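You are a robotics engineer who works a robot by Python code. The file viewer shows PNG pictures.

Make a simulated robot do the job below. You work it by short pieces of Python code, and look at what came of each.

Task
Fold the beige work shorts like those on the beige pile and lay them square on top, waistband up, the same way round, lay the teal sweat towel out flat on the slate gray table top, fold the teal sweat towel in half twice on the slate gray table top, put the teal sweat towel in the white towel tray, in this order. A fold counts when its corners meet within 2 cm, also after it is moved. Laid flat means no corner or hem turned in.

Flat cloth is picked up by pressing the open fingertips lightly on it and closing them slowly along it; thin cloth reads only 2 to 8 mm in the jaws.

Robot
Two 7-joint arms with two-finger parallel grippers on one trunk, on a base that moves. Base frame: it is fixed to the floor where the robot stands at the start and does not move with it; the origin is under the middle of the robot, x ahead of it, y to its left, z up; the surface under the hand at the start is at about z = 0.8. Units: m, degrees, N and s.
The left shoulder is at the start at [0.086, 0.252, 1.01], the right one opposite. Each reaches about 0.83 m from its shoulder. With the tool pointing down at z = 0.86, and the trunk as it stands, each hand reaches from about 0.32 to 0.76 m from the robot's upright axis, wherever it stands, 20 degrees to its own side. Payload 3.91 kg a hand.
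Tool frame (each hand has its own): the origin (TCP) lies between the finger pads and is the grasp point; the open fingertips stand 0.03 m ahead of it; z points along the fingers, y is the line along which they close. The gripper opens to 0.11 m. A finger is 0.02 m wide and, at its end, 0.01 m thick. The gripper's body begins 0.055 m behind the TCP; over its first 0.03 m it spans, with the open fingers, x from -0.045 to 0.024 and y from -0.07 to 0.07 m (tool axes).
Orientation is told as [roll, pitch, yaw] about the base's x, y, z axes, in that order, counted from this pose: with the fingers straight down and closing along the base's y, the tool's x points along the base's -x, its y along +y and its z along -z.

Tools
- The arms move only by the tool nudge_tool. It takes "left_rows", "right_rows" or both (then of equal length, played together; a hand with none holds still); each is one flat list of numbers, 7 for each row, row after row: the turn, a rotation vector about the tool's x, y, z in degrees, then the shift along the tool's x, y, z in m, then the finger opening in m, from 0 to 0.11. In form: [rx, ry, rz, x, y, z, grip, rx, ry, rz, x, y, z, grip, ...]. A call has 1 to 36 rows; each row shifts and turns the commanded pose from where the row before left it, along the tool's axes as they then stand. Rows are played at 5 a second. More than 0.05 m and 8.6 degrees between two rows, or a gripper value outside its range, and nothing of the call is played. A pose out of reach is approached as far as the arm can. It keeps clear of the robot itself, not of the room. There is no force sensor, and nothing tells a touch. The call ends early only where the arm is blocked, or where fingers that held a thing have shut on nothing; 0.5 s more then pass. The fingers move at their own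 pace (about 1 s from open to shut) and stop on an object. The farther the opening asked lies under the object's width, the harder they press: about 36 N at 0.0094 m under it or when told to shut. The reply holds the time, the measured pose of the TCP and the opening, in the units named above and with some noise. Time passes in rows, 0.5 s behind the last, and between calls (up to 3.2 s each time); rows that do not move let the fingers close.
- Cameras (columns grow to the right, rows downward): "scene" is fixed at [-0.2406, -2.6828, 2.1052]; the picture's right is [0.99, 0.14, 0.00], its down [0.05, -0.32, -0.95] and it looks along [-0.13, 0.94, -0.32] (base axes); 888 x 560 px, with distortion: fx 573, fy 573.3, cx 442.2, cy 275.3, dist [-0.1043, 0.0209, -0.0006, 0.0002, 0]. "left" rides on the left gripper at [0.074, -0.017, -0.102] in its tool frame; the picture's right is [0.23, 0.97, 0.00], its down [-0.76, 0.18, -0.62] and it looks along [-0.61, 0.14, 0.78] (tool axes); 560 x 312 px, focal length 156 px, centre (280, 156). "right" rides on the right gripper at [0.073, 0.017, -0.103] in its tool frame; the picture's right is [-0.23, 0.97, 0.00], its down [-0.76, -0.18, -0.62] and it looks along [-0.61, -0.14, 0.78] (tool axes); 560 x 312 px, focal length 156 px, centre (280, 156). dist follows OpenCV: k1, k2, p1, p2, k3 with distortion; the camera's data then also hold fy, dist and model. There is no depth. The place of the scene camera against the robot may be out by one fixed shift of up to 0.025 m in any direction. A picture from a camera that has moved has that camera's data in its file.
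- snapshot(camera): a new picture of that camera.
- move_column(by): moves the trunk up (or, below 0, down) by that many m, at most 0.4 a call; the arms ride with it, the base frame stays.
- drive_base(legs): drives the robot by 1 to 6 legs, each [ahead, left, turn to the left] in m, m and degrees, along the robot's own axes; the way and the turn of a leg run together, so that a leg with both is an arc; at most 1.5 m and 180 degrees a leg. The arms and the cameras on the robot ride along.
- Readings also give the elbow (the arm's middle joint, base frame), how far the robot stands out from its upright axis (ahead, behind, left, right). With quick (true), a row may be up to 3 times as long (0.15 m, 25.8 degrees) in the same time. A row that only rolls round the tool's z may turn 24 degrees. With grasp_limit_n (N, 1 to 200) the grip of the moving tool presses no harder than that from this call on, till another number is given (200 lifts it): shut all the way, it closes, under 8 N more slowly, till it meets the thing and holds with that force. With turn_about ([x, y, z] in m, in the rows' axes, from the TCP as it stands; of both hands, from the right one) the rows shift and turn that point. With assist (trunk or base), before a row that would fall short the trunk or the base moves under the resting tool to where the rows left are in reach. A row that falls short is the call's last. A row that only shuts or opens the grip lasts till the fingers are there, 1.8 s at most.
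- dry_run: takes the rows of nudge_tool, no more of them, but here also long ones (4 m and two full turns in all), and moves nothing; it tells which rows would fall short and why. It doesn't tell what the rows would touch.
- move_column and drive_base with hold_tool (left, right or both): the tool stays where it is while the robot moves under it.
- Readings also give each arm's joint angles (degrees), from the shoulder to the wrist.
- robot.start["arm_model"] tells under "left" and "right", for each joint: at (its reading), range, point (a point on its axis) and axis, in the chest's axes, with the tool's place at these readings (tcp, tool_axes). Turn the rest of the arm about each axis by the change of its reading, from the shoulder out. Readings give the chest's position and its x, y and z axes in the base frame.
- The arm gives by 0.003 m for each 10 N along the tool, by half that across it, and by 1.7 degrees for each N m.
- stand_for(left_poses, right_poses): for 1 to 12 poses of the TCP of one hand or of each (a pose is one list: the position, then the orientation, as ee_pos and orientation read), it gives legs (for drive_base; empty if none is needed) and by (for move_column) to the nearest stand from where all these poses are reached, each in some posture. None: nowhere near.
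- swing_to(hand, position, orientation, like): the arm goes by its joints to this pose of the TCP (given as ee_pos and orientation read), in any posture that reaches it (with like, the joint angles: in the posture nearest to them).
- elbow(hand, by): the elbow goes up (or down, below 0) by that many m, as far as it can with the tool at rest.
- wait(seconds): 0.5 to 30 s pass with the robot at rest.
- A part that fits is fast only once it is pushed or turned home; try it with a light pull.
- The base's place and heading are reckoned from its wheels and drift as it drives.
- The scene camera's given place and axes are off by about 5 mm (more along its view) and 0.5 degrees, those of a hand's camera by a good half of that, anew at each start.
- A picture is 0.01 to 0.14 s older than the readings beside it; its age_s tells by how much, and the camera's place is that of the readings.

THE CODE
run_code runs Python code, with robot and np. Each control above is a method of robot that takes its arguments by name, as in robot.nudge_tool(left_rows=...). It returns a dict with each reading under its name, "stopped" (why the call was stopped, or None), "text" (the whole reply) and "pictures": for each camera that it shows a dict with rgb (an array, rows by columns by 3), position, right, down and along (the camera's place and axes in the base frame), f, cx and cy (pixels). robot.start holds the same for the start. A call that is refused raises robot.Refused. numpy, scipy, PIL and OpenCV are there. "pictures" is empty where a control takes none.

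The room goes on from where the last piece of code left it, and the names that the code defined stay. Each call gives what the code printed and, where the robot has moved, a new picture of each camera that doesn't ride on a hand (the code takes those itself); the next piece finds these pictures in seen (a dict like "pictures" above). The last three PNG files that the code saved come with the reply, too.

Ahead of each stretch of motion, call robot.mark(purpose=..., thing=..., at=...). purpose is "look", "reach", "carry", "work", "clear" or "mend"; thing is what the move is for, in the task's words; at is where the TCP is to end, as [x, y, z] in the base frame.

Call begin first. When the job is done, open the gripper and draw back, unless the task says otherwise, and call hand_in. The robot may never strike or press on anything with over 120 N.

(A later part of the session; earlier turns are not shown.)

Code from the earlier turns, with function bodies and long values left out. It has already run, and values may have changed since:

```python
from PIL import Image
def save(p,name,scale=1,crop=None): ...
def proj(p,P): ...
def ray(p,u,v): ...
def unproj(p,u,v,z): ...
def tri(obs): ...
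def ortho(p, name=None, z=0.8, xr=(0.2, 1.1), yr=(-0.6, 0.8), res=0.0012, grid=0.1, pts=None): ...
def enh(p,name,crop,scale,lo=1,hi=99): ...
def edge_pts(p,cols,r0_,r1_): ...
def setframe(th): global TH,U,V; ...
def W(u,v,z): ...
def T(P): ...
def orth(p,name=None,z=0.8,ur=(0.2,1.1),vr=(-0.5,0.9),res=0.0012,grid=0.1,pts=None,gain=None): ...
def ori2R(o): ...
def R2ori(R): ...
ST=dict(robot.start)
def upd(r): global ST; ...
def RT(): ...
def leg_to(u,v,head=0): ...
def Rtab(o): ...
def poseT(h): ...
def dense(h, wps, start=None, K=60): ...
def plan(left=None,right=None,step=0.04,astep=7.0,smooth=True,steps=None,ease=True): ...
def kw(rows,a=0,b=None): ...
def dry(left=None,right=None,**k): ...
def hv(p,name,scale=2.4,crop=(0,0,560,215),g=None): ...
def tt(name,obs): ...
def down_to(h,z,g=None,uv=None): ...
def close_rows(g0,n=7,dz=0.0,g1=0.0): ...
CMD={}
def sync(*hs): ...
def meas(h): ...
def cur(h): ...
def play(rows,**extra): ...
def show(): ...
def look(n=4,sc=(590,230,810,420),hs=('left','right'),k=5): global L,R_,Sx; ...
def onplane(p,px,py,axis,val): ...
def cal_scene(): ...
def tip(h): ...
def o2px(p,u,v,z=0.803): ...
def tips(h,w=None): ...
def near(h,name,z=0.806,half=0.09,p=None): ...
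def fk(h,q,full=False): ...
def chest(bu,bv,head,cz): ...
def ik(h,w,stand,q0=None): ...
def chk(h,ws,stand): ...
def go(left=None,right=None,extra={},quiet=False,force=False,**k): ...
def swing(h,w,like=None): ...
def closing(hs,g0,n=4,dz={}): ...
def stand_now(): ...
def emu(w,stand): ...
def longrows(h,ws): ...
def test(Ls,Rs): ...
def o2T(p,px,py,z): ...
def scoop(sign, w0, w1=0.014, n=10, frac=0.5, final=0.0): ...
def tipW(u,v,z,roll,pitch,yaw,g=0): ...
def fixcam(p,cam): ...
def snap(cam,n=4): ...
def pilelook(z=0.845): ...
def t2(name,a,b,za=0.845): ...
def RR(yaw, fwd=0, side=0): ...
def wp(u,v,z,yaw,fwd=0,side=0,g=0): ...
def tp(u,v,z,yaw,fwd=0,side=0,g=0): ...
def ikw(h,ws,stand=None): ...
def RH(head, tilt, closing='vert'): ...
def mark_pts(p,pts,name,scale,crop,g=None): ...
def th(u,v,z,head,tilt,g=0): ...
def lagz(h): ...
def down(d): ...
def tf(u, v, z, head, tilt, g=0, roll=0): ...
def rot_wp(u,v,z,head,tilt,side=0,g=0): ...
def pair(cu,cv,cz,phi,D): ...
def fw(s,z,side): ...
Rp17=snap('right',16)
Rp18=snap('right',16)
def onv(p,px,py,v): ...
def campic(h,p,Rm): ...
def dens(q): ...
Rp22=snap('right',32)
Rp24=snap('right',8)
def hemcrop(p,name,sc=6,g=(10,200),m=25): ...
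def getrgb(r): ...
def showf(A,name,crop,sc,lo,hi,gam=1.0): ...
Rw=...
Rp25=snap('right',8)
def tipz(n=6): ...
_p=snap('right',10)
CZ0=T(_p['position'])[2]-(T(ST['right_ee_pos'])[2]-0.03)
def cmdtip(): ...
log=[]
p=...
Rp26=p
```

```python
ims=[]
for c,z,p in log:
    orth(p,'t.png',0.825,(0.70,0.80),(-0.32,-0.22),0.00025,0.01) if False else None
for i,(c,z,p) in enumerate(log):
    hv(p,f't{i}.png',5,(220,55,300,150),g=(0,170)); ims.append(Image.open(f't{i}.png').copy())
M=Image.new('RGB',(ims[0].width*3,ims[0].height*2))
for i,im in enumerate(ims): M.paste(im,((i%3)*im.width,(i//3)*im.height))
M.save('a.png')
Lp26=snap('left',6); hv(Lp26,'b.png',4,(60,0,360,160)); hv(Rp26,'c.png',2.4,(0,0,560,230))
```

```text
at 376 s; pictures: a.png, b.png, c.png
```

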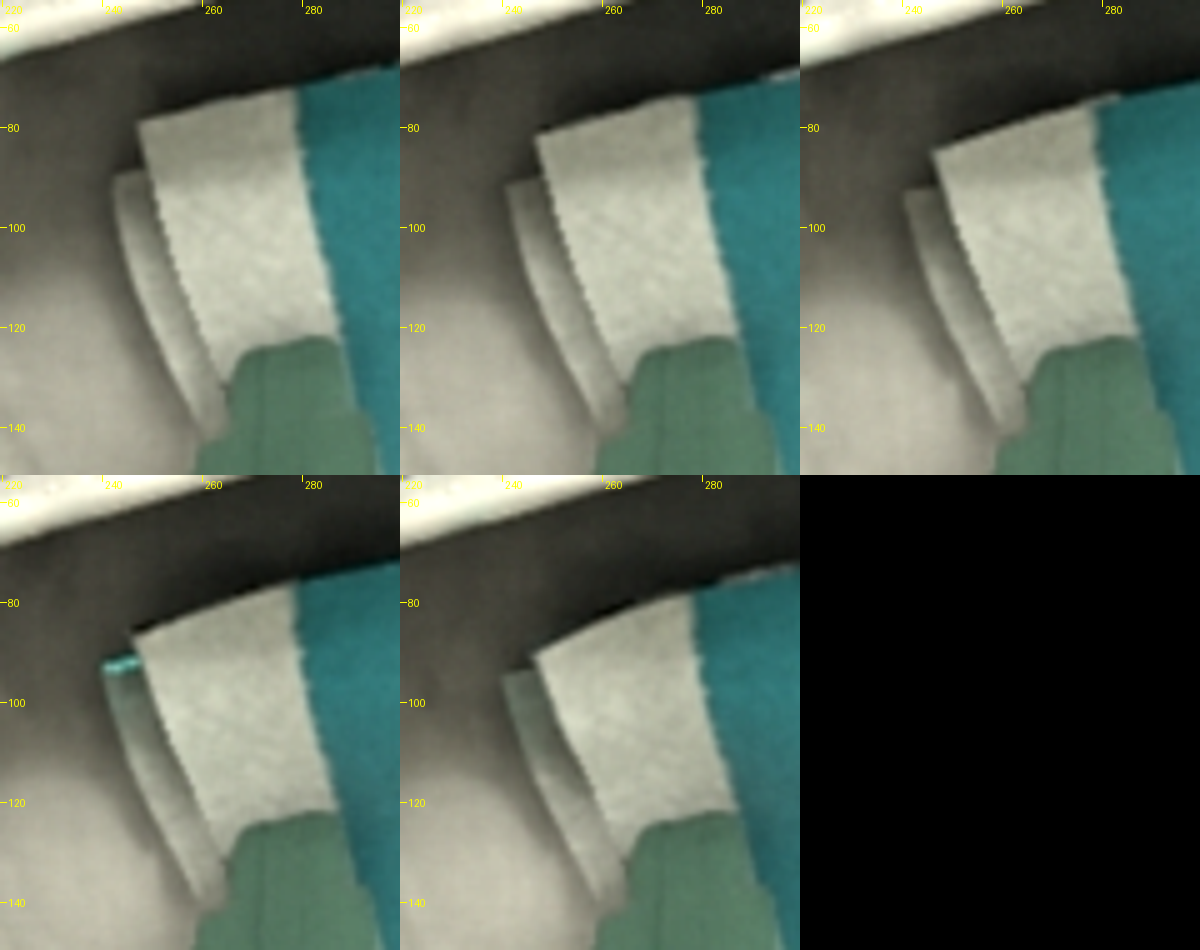

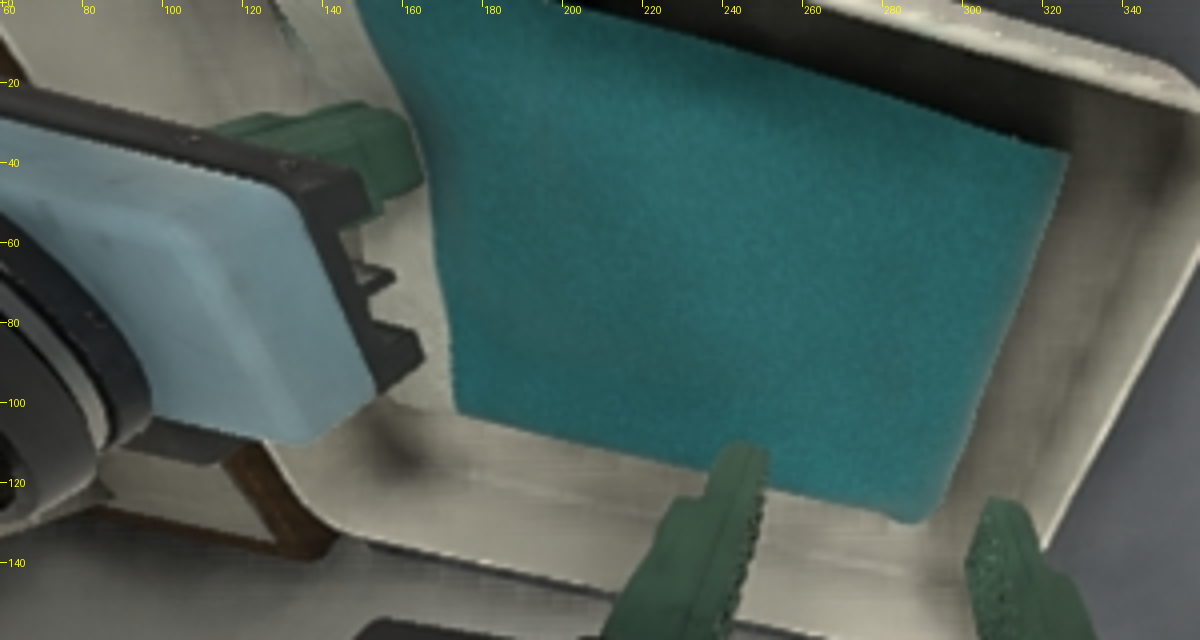

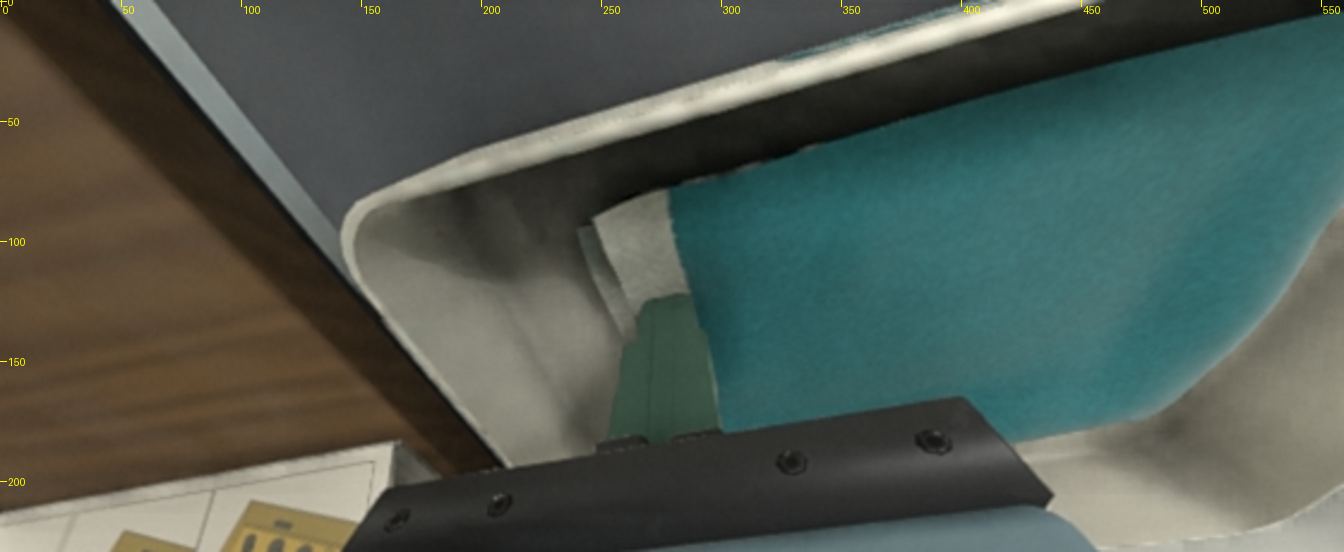

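```python
robot.mark(purpose="mend",thing="teal sweat towel",at=W(0.789,-0.270,0.853).tolist())
go(None,[tp(0.781,-0.2665,0.8228,0,1,0,0.0),tp(0.789,-0.270,0.8228,0,1,0,0.0)],steps=[0.003,0.0025])
z,Rp27=tipz(); print(z,cmdtip())
ims=[]
for i,p in enumerate([log[2][2],Rp27]):
    hv(p,f't{i}.png',7,(220,55,310,155),g=(0,170)); ims.append(Image.open(f't{i}.png').copy())
M=Image.new('RGB',(ims[0].width*2,ims[0].height))
for i,im in enumerate(ims): M.paste(im,(i*im.width,0))
M.save('a.png'); hv(Rp27,'c.png',2.4,(0,0,560,230))
Lp27=snap('left',6); hv(Lp27,'b.png',4,(60,0,360,160))
```

```text
left [ 0.7849 -0.0803  0.9644] [ -4.9 -10.1  -1.5] lag mm [ 0.1 -0.9 -0. ] w 0.05 q [119.3, 7.2, -79.2, 52.8, 79.9, -87.7, 43.5]
right [ 0.7877 -0.27    0.853 ] [-0.1 -1.  -0.2] lag mm [-0.8 -0.   0.2] w 0.0 q [109.3, 9.2, -77.8, 42.5, -105.0, 88.9, -148.1]
base [ 0.114 -0.128] -0.6 t 377.4 stopped None chest [ 0.164 -0.127  1.114] [-0.369, 0.145]
0.8225999999999998 [ 0.789  -0.27    0.8228]
at 377 s; pictures: scene, a.png, c.png, b.png
```

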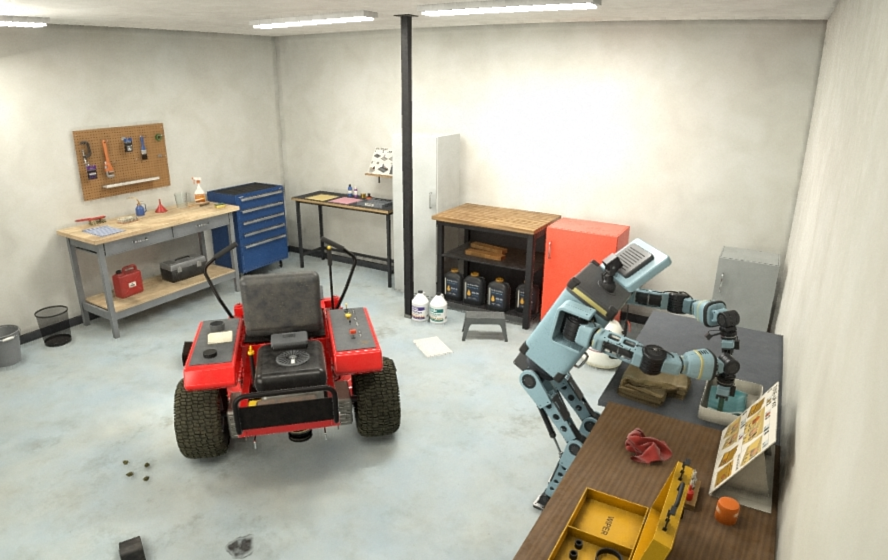

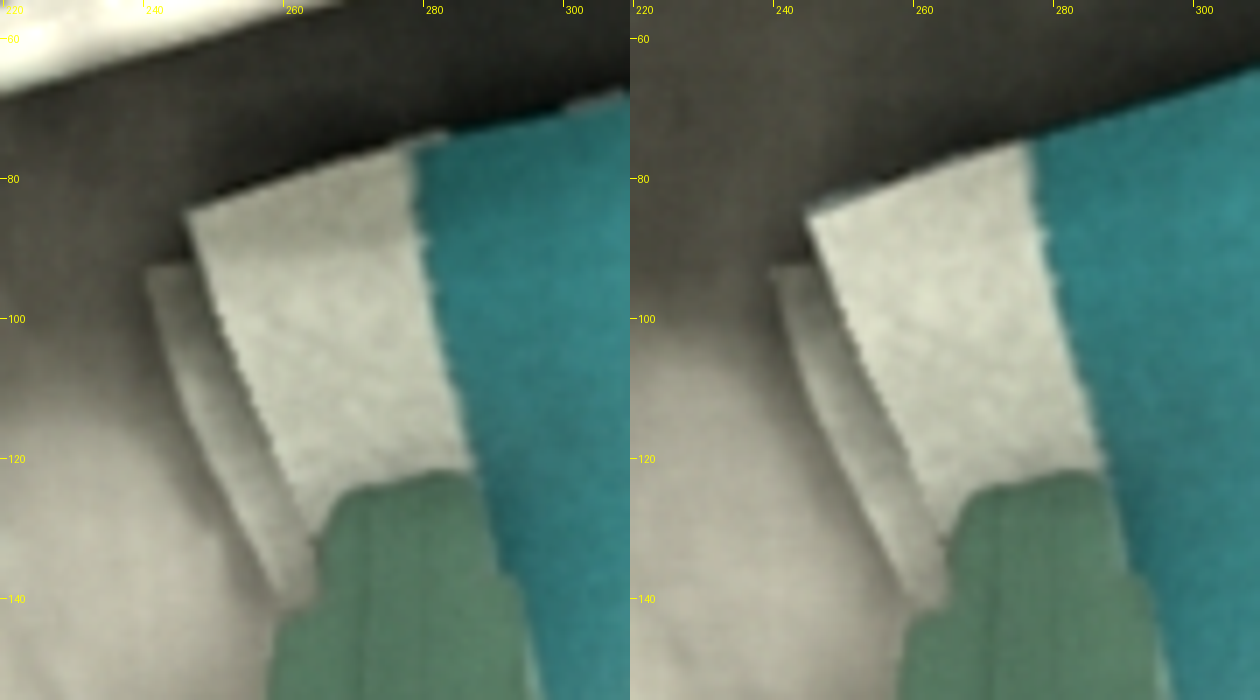

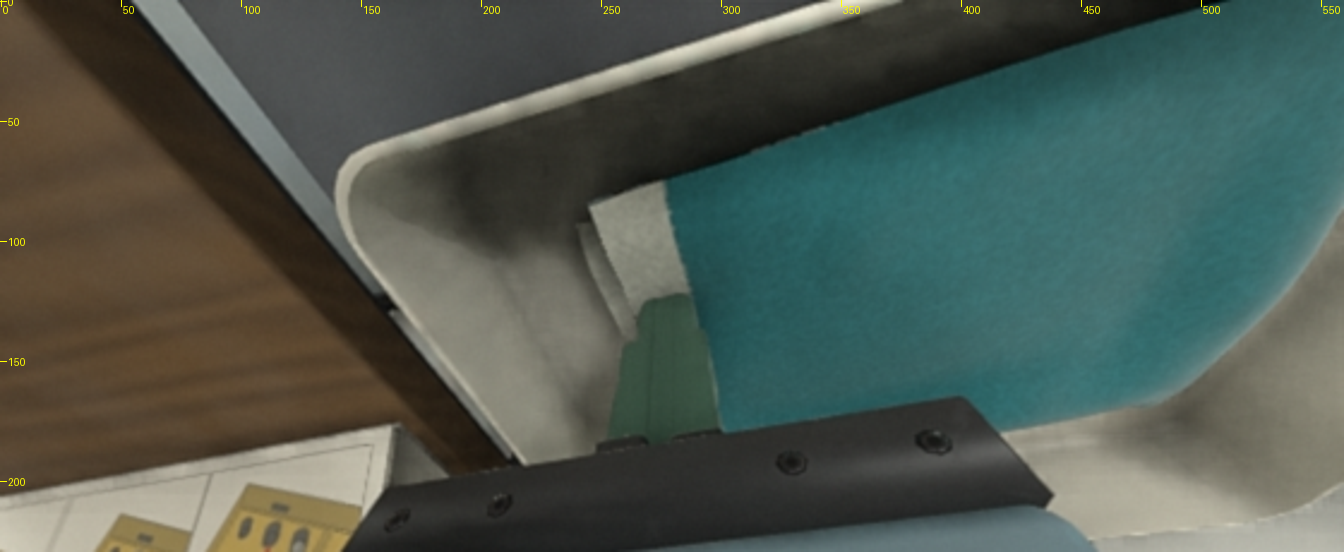

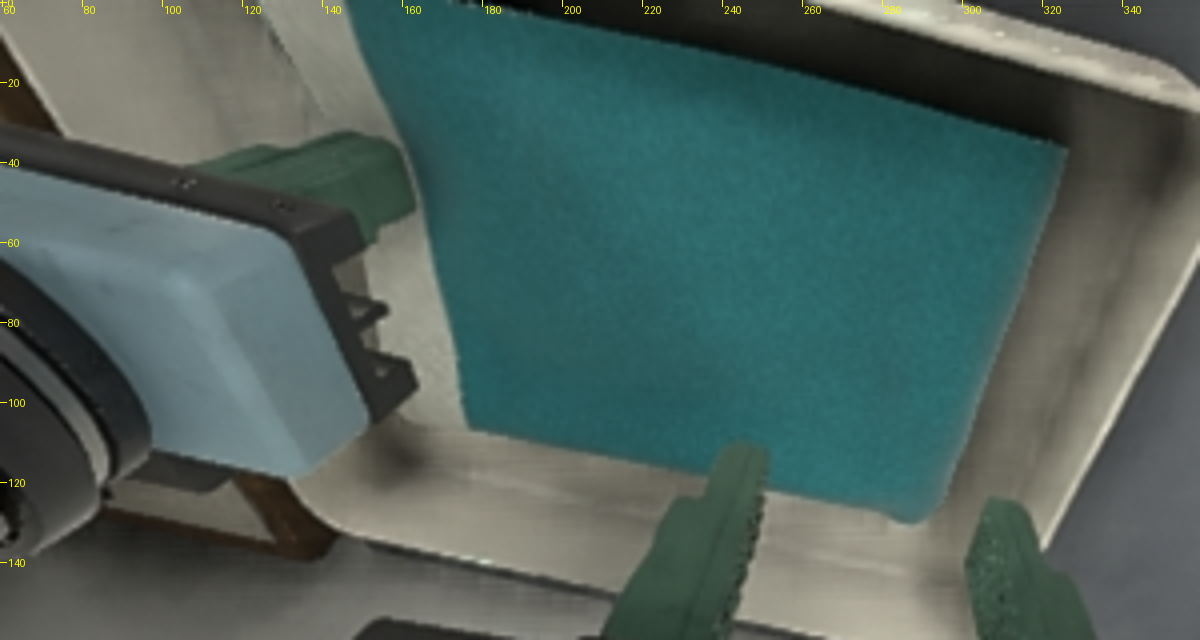

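```python
robot.mark(purpose="mend",thing="teal sweat towel",at=W(0.797,-0.272,0.857).tolist())
go(None,[tp(0.7895,-0.270,0.8268,0,1,0,0.0),tp(0.797,-0.272,0.8268,0,1,0,0.0)],steps=[0.003,0.0025])
z,Rp28=tipz(); print(z,cmdtip())
def side2(ps,crop=(220,55,310,155),sc=7,g=(0,170),name='a.png'):
    ims=[]
    for i,p in enumerate(ps):
        hv(p,'t.png',sc,crop,g=g); ims.append(Image.open('t.png').copy())
    M=Image.new('RGB',(ims[0].width*len(ims),ims[0].height))
    for i,im in enumerate(ims): M.paste(im,(i*im.width,0))
    M.save(name)
side2([log[1][2],Rp28]); hv(Rp28,'c.png',2.4,(0,0,560,230))
Lp28=snap('left',6); hv(Lp28,'b.png',4,(60,0,360,160))
```

```text
left [ 0.785  -0.0802  0.9643] [ -4.9 -10.1  -1.5] lag mm [ 0.1 -0.9 -0.1] w 0.05 q [119.3, 7.2, -79.2, 52.8, 79.9, -87.7, 43.5]
right [ 0.7962 -0.2718  0.8569] [-0.1 -1.  -0.2] lag mm [-0.3  0.2  0.1] w 0.0 q [110.3, 6.9, -77.8, 37.1, -104.9, 88.6, -151.1]
base [ 0.114 -0.128] -0.6 t 378.6 stopped None chest [ 0.164 -0.127  1.114] [-0.369, 0.145]
0.8263999999999998 [ 0.797  -0.272   0.8268]
at 379 s; pictures: scene, a.png, c.png, b.png
```

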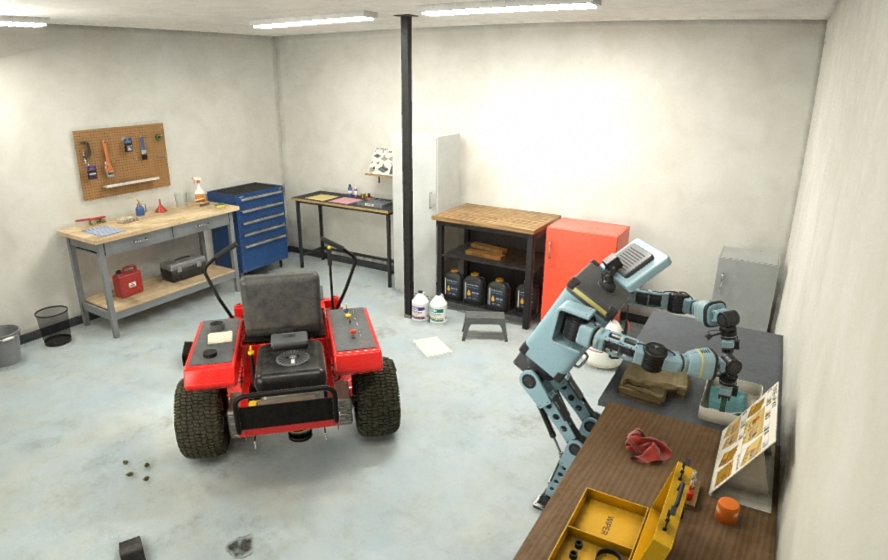

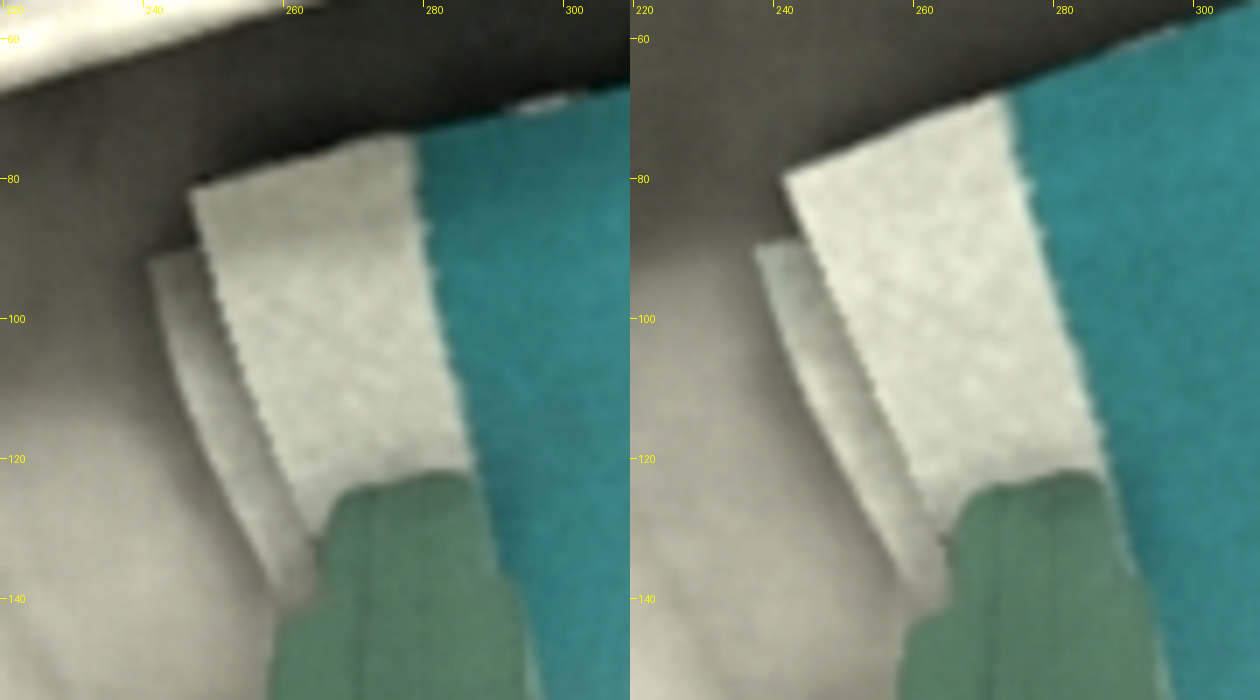

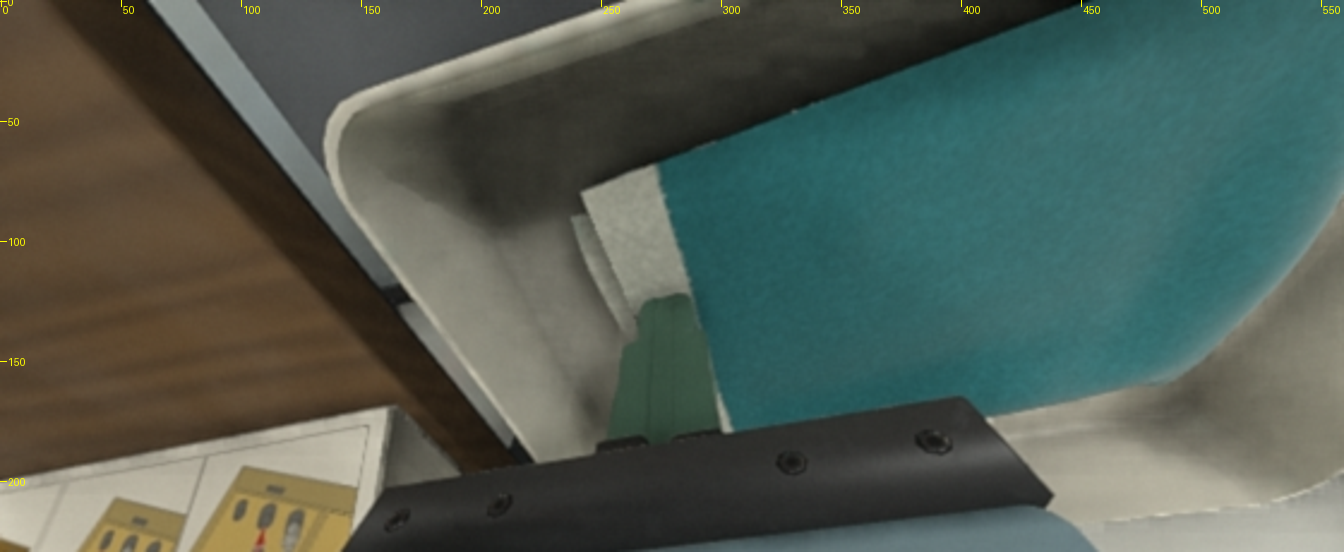

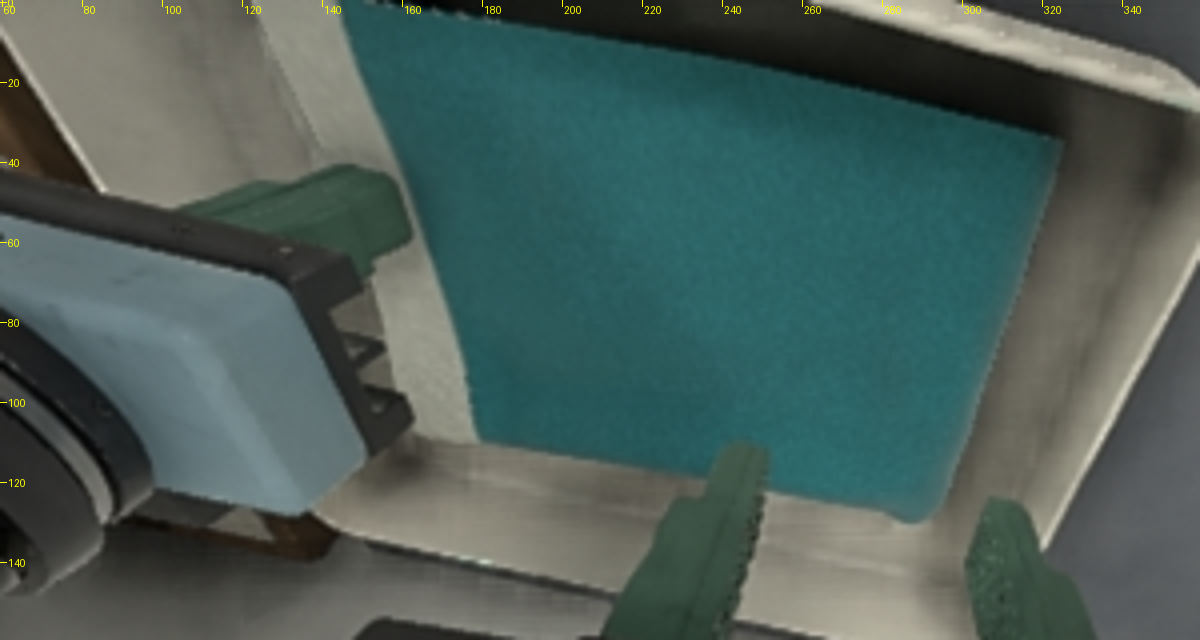

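```python
print('C3',o2T(Rp28,241.5,79.5,0.829),'C4',o2T(Rp28,237.3,89.5,0.818))
print('before C3',o2T(Rp25,249.3,76,0.828),'C4',o2T(Rp25,243.3,88,0.818))
orth(Rp28,'a.png',0.862,(0.69,0.82),(-0.36,-0.20),0.0002,0.01,gain=(0,200))
orth(Rp24,'b.png',0.862,(0.69,0.82),(-0.36,-0.26),0.0002,0.01,gain=(0,220))
```

```text
C3 [ 0.7447 -0.29    0.829 ] C4 [ 0.7533 -0.2994  0.818 ]
before C3 [ 0.7287 -0.2803  0.828 ] C4 [ 0.7386 -0.2912  0.818 ]
at 379 s; pictures: a.png, b.png
```

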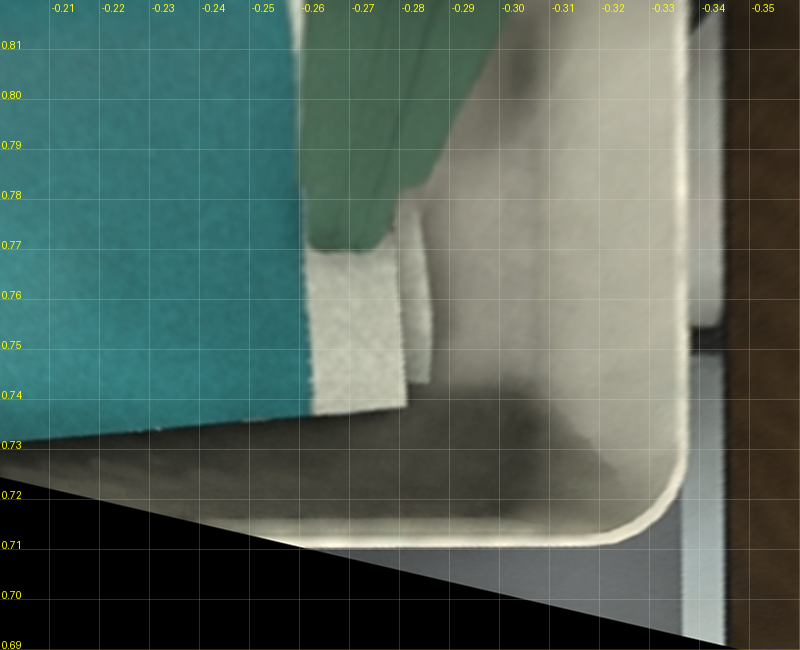

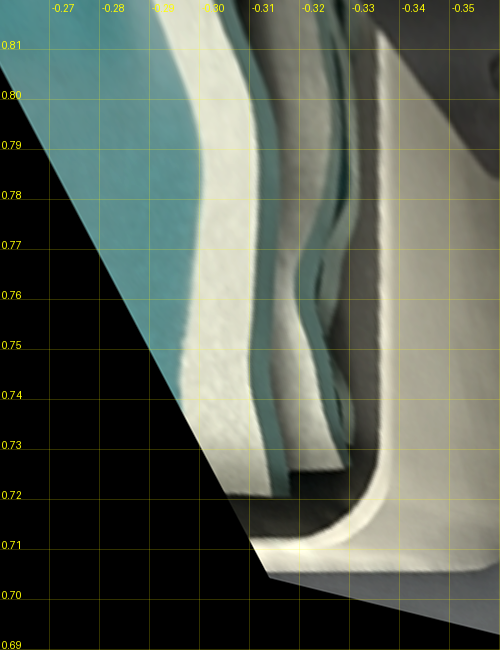

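```python
def tips_for_cam(c,Rm):
    q=campic('right',np.array([0.7,-0.4,0.9]),Rm); off=T(q['position'])-np.array([0.7,-0.4,0.9])
    return np.array(c)-off+0.03*Rm[:,2]
Rm=RR(0,-6,-12); tq=tips_for_cam((0.649,-0.383,0.965),Rm); print(tq)
q=campic('right',tq-0.03*Rm[:,2],Rm); print([np.round(o2px(q,*x)) for x in [(0.7447,-0.29,0.828),(0.754,-0.289,0.807),(0.82,-0.29,0.81)]])
Rw=[tp(0.795,-0.273,0.850,0,1,0,0.0),tp(0.775,-0.295,0.892,0,0,-2,0.0),tp(0.735,-0.375,0.895,0,-3,-7,0.0),tp(tq[0]+0.003,tq[1]+0.004,0.868,0,-5,-11,0.0),tp(*tq,0,-6,-12,0.0)]
ikw('right',Rw)
robot.mark(purpose="look",thing="teal sweat towel",at=W(*Rw[-1][0]).tolist())
go(None,Rw,steps=[0.015,0.03,0.04,0.035,0.025])
Rp29=snap('right',16); hv(Rp29,'a.png',2.4,(0,0,560,260))
x,y=[int(k) for k in o2px(Rp29,0.757,-0.292,0.812)]
hv(Rp29,'b.png',10,(x-50,max(y-45,0),min(x+60,560),y+55),g=(0,170))
```

```text
[ 0.70888215 -0.42605339  0.83186463]
[array([443., 153.]), array([428., 149.]), array([412., 198.])]
   right [0.794, -0.273, 0.88, 0.0, -1.0, 0.0] OK  [114, 7, -90, 37, -92, 86, -151] elb [ 0.51 -0.4   1.09] wr [ 0.79 -0.27  1.07]
   right [0.775, -0.294, 0.922, -2.0, 0.0, 0.0] OK  [118, 14, -90, 49, -91, 91, -146] elb [ 0.5  -0.44  1.11] wr [ 0.78 -0.29  1.11]
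   right [0.737, -0.371, 0.925, -7.0, 3.0, 0.0] OK  [119, 27, -93, 65, -91, 96, -143] elb [ 0.48 -0.51  1.12] wr [ 0.75 -0.35  1.11]
   right [0.714, -0.416, 0.897, -11.0, 5.0, -0.0] OK  [118, 33, -95, 71, -94, 96, -144] elb [ 0.47 -0.54  1.11] wr [ 0.73 -0.38  1.08]
   right [0.712, -0.42, 0.861, -12.0, 6.0, -0.0] OK  [114, 33, -97, 70, -95, 94, -144] elb [ 0.47 -0.54  1.09] wr [ 0.73 -0.38  1.05]
left [ 0.785  -0.0803  0.9643] [ -4.9 -10.1  -1.5] lag mm [ 0.2 -1.  -0.1] w 0.05 q [119.3, 7.2, -79.2, 52.8, 79.9, -87.8, 43.6]
right [ 0.7118 -0.42    0.8609] [-12.    6.   -0.1] lag mm [-0.1 -0.2 -0.1] w 0.0 q [109.7, 33.5, -83.5, 71.3, -104.1, 100.4, -144.1]
base [ 0.114 -0.128] -0.6 t 380.9 stopped None chest [ 0.164 -0.127  1.114] [-0.369, 0.145]
at 381 s; pictures: scene, a.png, b.png
```

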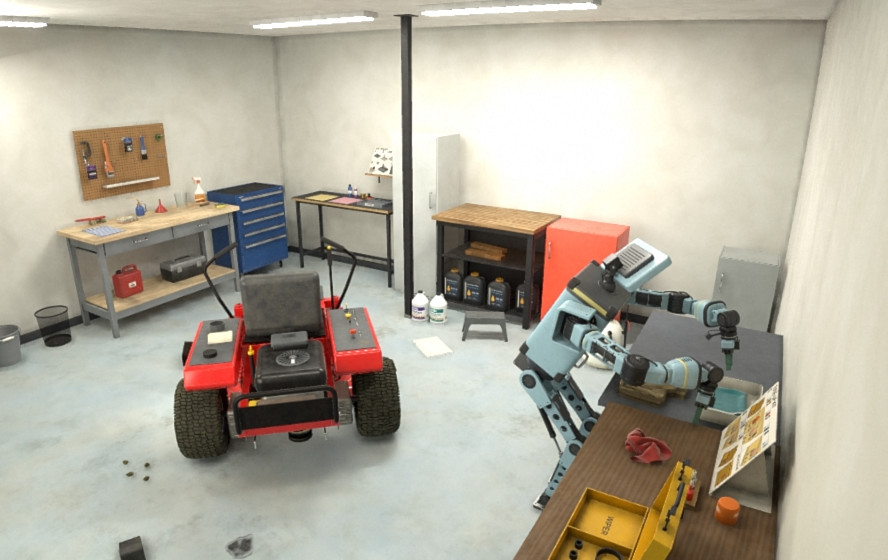

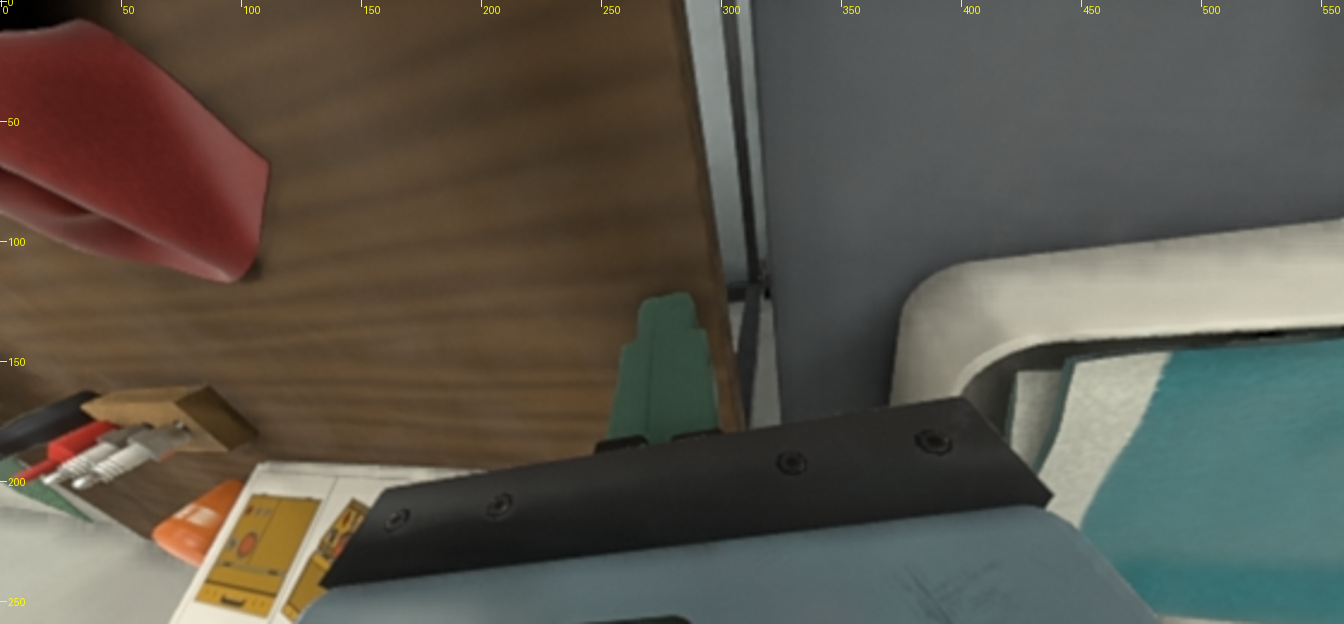

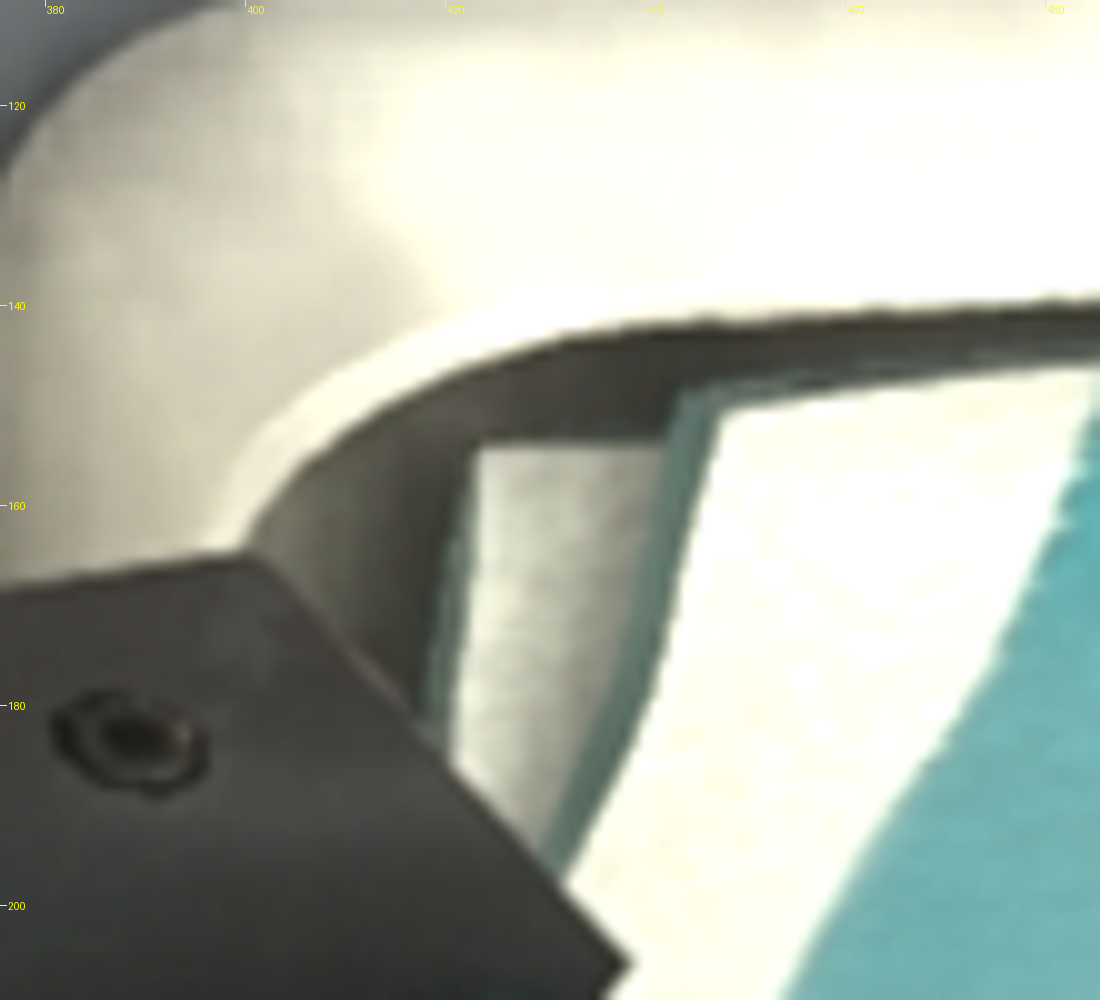

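```python
for nm,(x,y) in dict(a=(423,153.5),b=(441,153),c=(460,146),d=(485,144),e=(520,140),f=(555,139),g=(420,163),h=(418,178)).items():
    print(nm,o2T(Rp29,x,y,0.807),o2T(Rp29,x,y,0.811))
C3=tt('C3',[(Rp29,447.5,150.5),(Rp28,241.5,79.5)]); C4=tt('C4',[(Rp29,423.3,154),(Rp28,237.3,89.5)])
A29=snap('right',30)['rgb'].astype(float)
showf(A29,'a.png',(405,135,465,195),16,35,110,1.0)
showf(A29,'b.png',(440,125,560,165),10,15,130,1.0)
```

```text
a [ 0.7583 -0.2926  0.807 ] [ 0.7555 -0.2949  0.811 ]
b [ 0.7586 -0.2782  0.807 ] [ 0.7558 -0.2808  0.811 ]
c [ 0.7515 -0.2661  0.807 ] [ 0.7489 -0.269   0.811 ]
d [ 0.7507 -0.2491  0.807 ] [ 0.7482 -0.2525  0.811 ]
e [ 0.7485 -0.2279  0.807 ] [ 0.746  -0.2318  0.811 ]
f [ 0.7494 -0.2074  0.807 ] [ 0.7468 -0.2119  0.811 ]
g [ 0.7701 -0.2924  0.807 ] [ 0.7671 -0.2947  0.811 ]
h [ 0.7909 -0.2897  0.807 ] [ 0.7873 -0.292   0.811 ]
C3 [ 0.7432 -0.2892  0.8285] [0.0017, 0.0017]
C4 [ 0.7523 -0.2988  0.8181] [0.0011, 0.0011]
at 381 s; pictures: a.png, b.png
```

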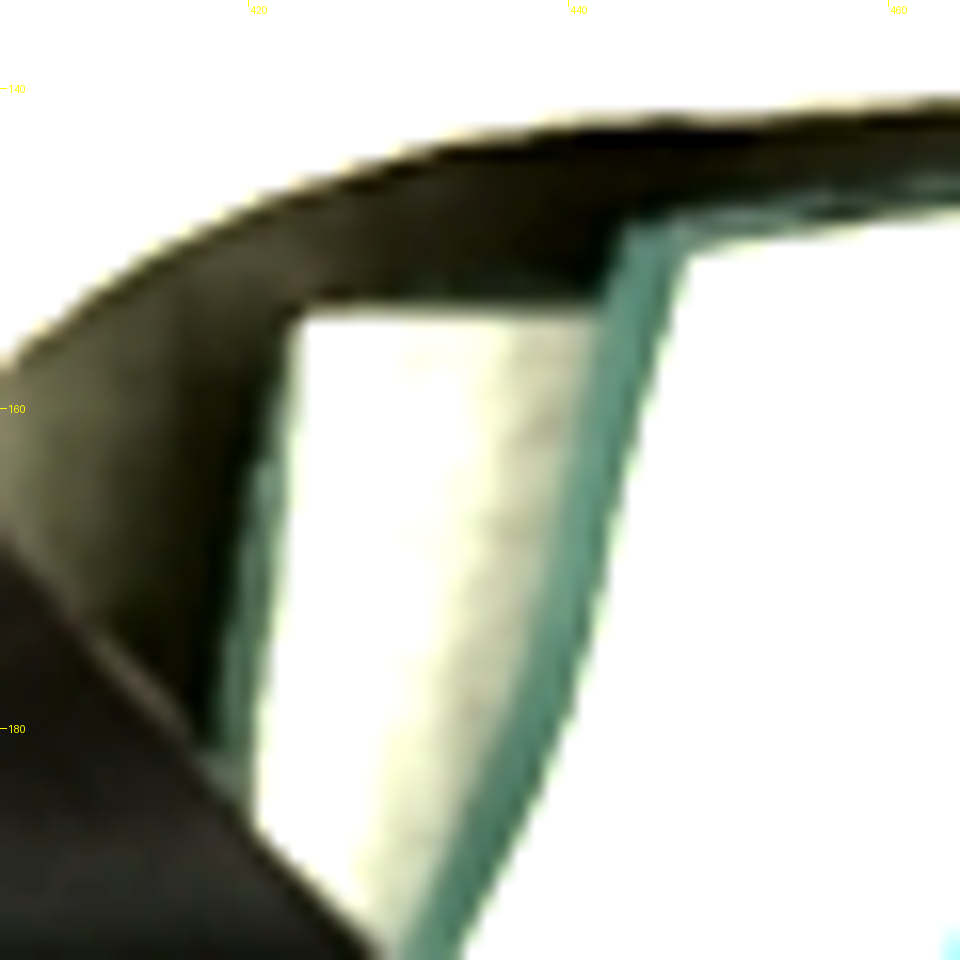

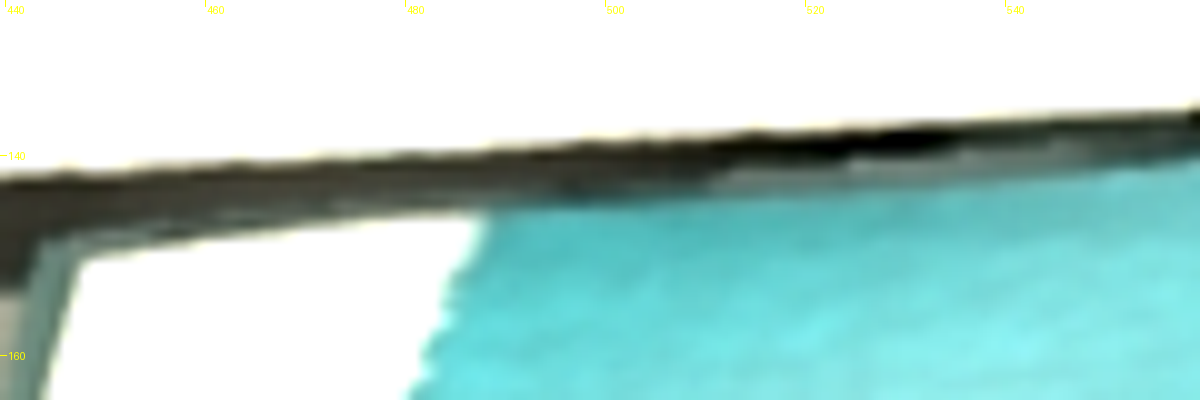

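```python
print('small loop',o2T(Rp24,436,200,0.811),'big loop',o2T(Rp24,455,212,0.826))
Rm=RR(0,-6,-7); tq=tips_for_cam((0.718,-0.413,0.978),Rm); print(tq)
q=campic('right',tq-0.03*Rm[:,2],Rm); print([np.round(o2px(q,*x)) for x in [(0.7447,-0.29,0.828),(0.76,-0.294,0.81),(0.82,-0.29,0.81),(0.9,-0.285,0.81)]])
Rw=[tp(*tq,0,-6,-7,0.04)]
robot.mark(purpose="look",thing="teal sweat towel",at=W(*Rw[-1][0]).tolist())
go(None,Rw,step=0.025)
Rp30=snap('right',16); hv(Rp30,'a.png',2.4,(0,0,560,260))
hv(Rp30,'b.png',6,(400,30,560,225),g=(10,200))
```

```text
small loop [ 0.8878 -0.2795  0.811 ] big loop [ 0.8919 -0.2687  0.826 ]
[ 0.7775401  -0.44489516  0.84161024]
[array([489.,  50.]), array([453.,  72.]), array([437., 135.]), array([422., 190.])]
left [ 0.785  -0.0802  0.9642] [ -4.9 -10.1  -1.5] lag mm [ 0.1 -0.9 -0.2] w 0.05 q [119.3, 7.2, -79.2, 52.8, 79.9, -87.8, 43.6]
right [ 0.7805 -0.4415  0.8713] [-6.9  6.3 -0.1] lag mm [-0.2 -0.2  0.1] w 0.0395 q [112.8, 21.1, -82.2, 38.0, -103.0, 96.4, -164.5]
base [ 0.114 -0.128] -0.6 t 382.0 stopped None chest [ 0.164 -0.127  1.114] [-0.369, 0.145]
at 382 s; pictures: scene, a.png, b.png
```

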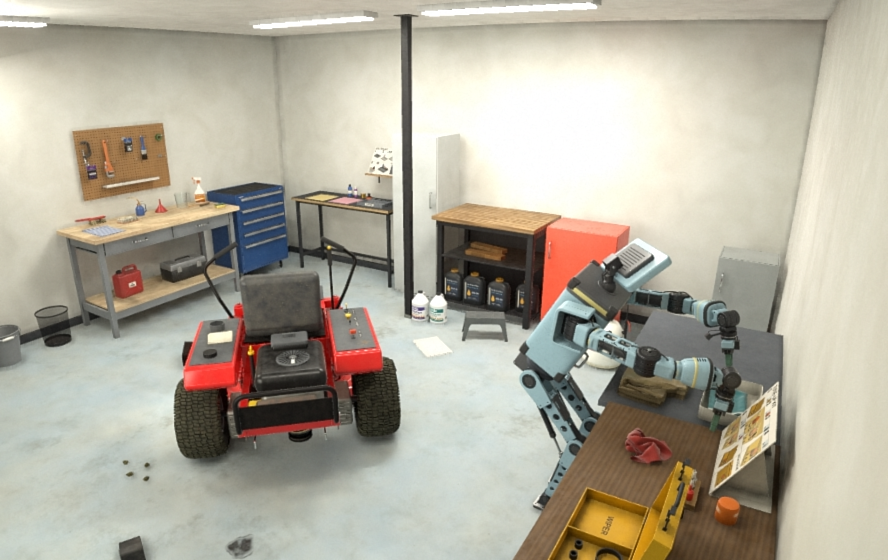

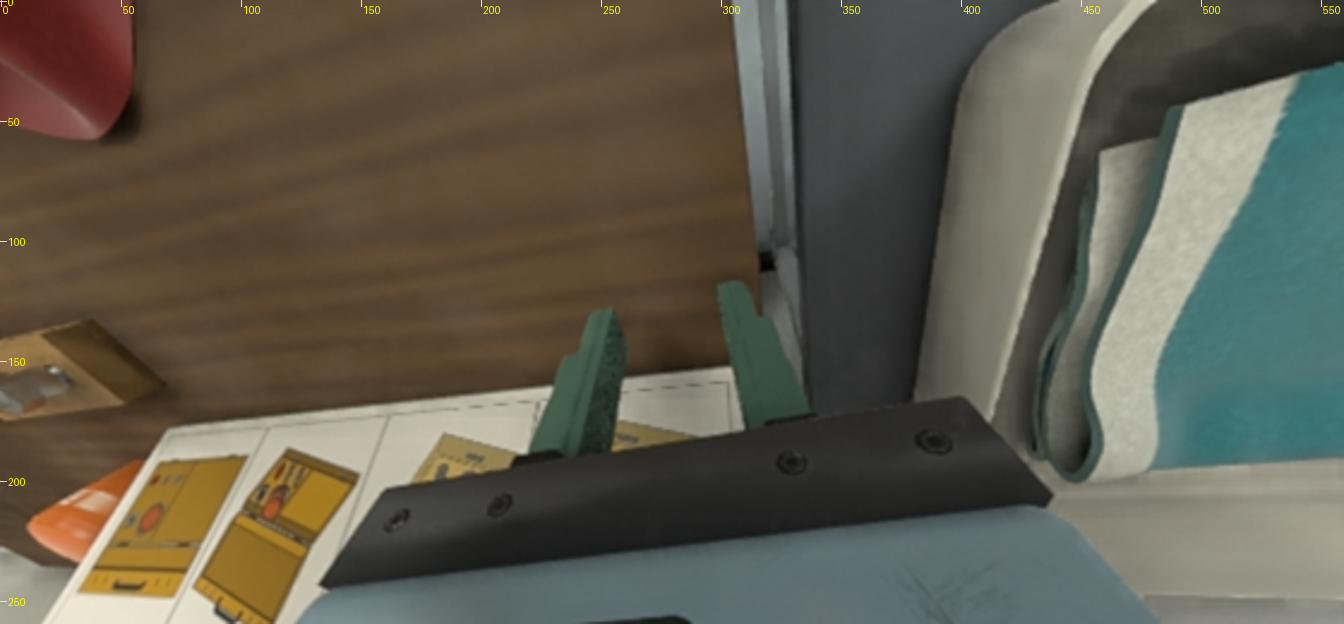

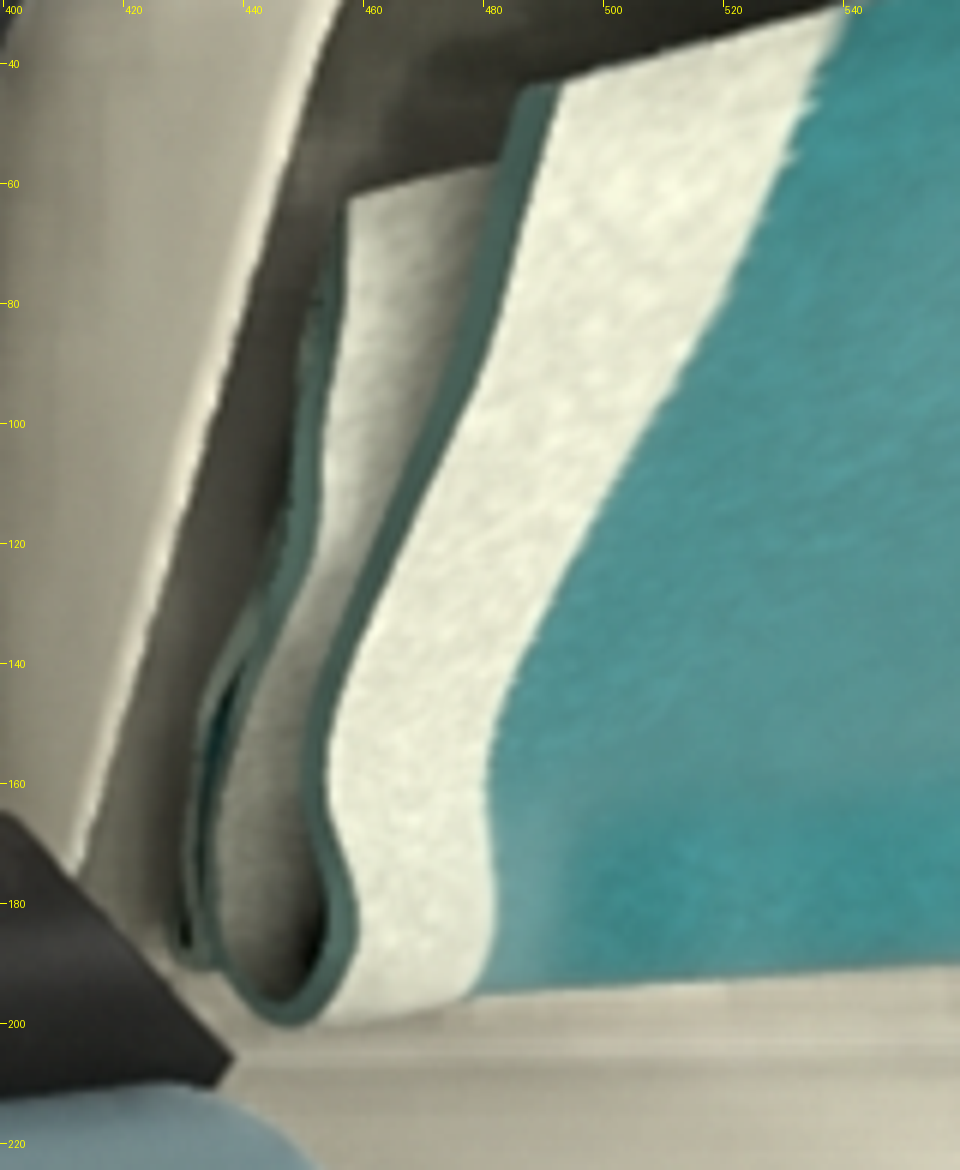

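```python
print('table C1',o2T(Rp17,282.5,47.5,0.803),'C4',o2T(Rp17,282.5,58,0.814),'C3',o2T(Rp17,294,42.5,0.82),'small loop',o2T(Rp17,306,158.5,0.806))
print('table18 C1',o2T(Rp18,272,47,0.803),'C4',o2T(Rp18,272,58,0.814),'small loop',o2T(Rp18,298,161,0.806),'big',o2T(Rp18,308,165.5,0.82))
tt('C3',[(Rp29,447.5,150.5),(Rp30,492.7,42.7)]); tt('C4',[(Rp29,423.3,154),(Rp30,457.5,62.3)])
for z in (0.808,0.812): print('now small loop',z,o2T(Rp30,431.5,191,z),'piece',o2T(Rp30,451.5,77,z))
for z in (0.82,0.826,0.832): print('now big loop',z,o2T(Rp30,447.5,200.5,z))
Lp30=snap('left',10); hv(Lp30,'a.png',7,(110,0,230,130),g=(10,200))
hv(Rp30,'b.png',12,(425,50,485,150),g=(20,150))
# L3 hem (upper edge of its face) from side and top view
def hemline(pa,pts_a,pb,pts_b):
    pts_b=np.array(pts_b,float)
    for x,y in pts_a:
        best=None
        for z in np.arange(0.805,0.845,0.0002):
            X=o2T(pa,x,y,z); bx,by=o2px(pb,*X)
            if by<pts_b[0,1] or by>pts_b[-1,1]: continue
            e=abs(np.interp(by,pts_b[:,1],pts_b[:,0])-bx)
            if best is None or e<best[0]: best=(round(e,2),X)
        print((x,y),best)
hemline(Rp24,[(488.5,68),(488.5,80),(486,95),(483.5,110),(482,125),(478,135)],Rp25,[(243.3,88),(245,100),(248,110),(252,120),(257.5,131),(262,140)])
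```

```text
table C1 [0.4014 0.2141 0.803 ] C4 [0.4091 0.2082 0.814 ] C3 [0.3997 0.2211 0.82  ] small loop [0.5551 0.2099 0.806 ]
table18 C1 [0.4003 0.2137 0.803 ] C4 [0.4084 0.2088 0.814 ] small loop [0.5542 0.2069 0.806 ] big [0.5581 0.2177 0.82  ]
C3 [ 0.7407 -0.2897  0.8292] [0.0003, 0.0003]
C4 [ 0.751  -0.2989  0.8182] [0.0002, 0.0002]
now small loop 0.808 [ 0.905  -0.2728  0.808 ] piece [ 0.764  -0.2928  0.808 ]
now small loop 0.812 [ 0.9006 -0.2761  0.812 ] piece [ 0.7629 -0.2956  0.812 ]
now big loop 0.82 [ 0.91   -0.2615  0.82  ]
now big loop 0.826 [ 0.9028 -0.2672  0.826 ]
now big loop 0.832 [ 0.8955 -0.273   0.832 ]
(488.5, 68) (np.float64(2.34), array([ 0.7375, -0.2925,  0.8208]))
(488.5, 80) (np.float64(0.02), array([ 0.7452, -0.2916,  0.8234]))
(486, 95) (np.float64(0.05), array([ 0.755 , -0.2918,  0.8266]))
(483.5, 110) (np.float64(0.11), array([ 0.7657, -0.291 ,  0.8288]))
(482, 125) (np.float64(0.13), array([ 0.7774, -0.2893,  0.831 ]))
(478, 135) (np.float64(0.08), array([ 0.7865, -0.2883,  0.8306]))
at 382 s; pictures: a.png, b.png
```

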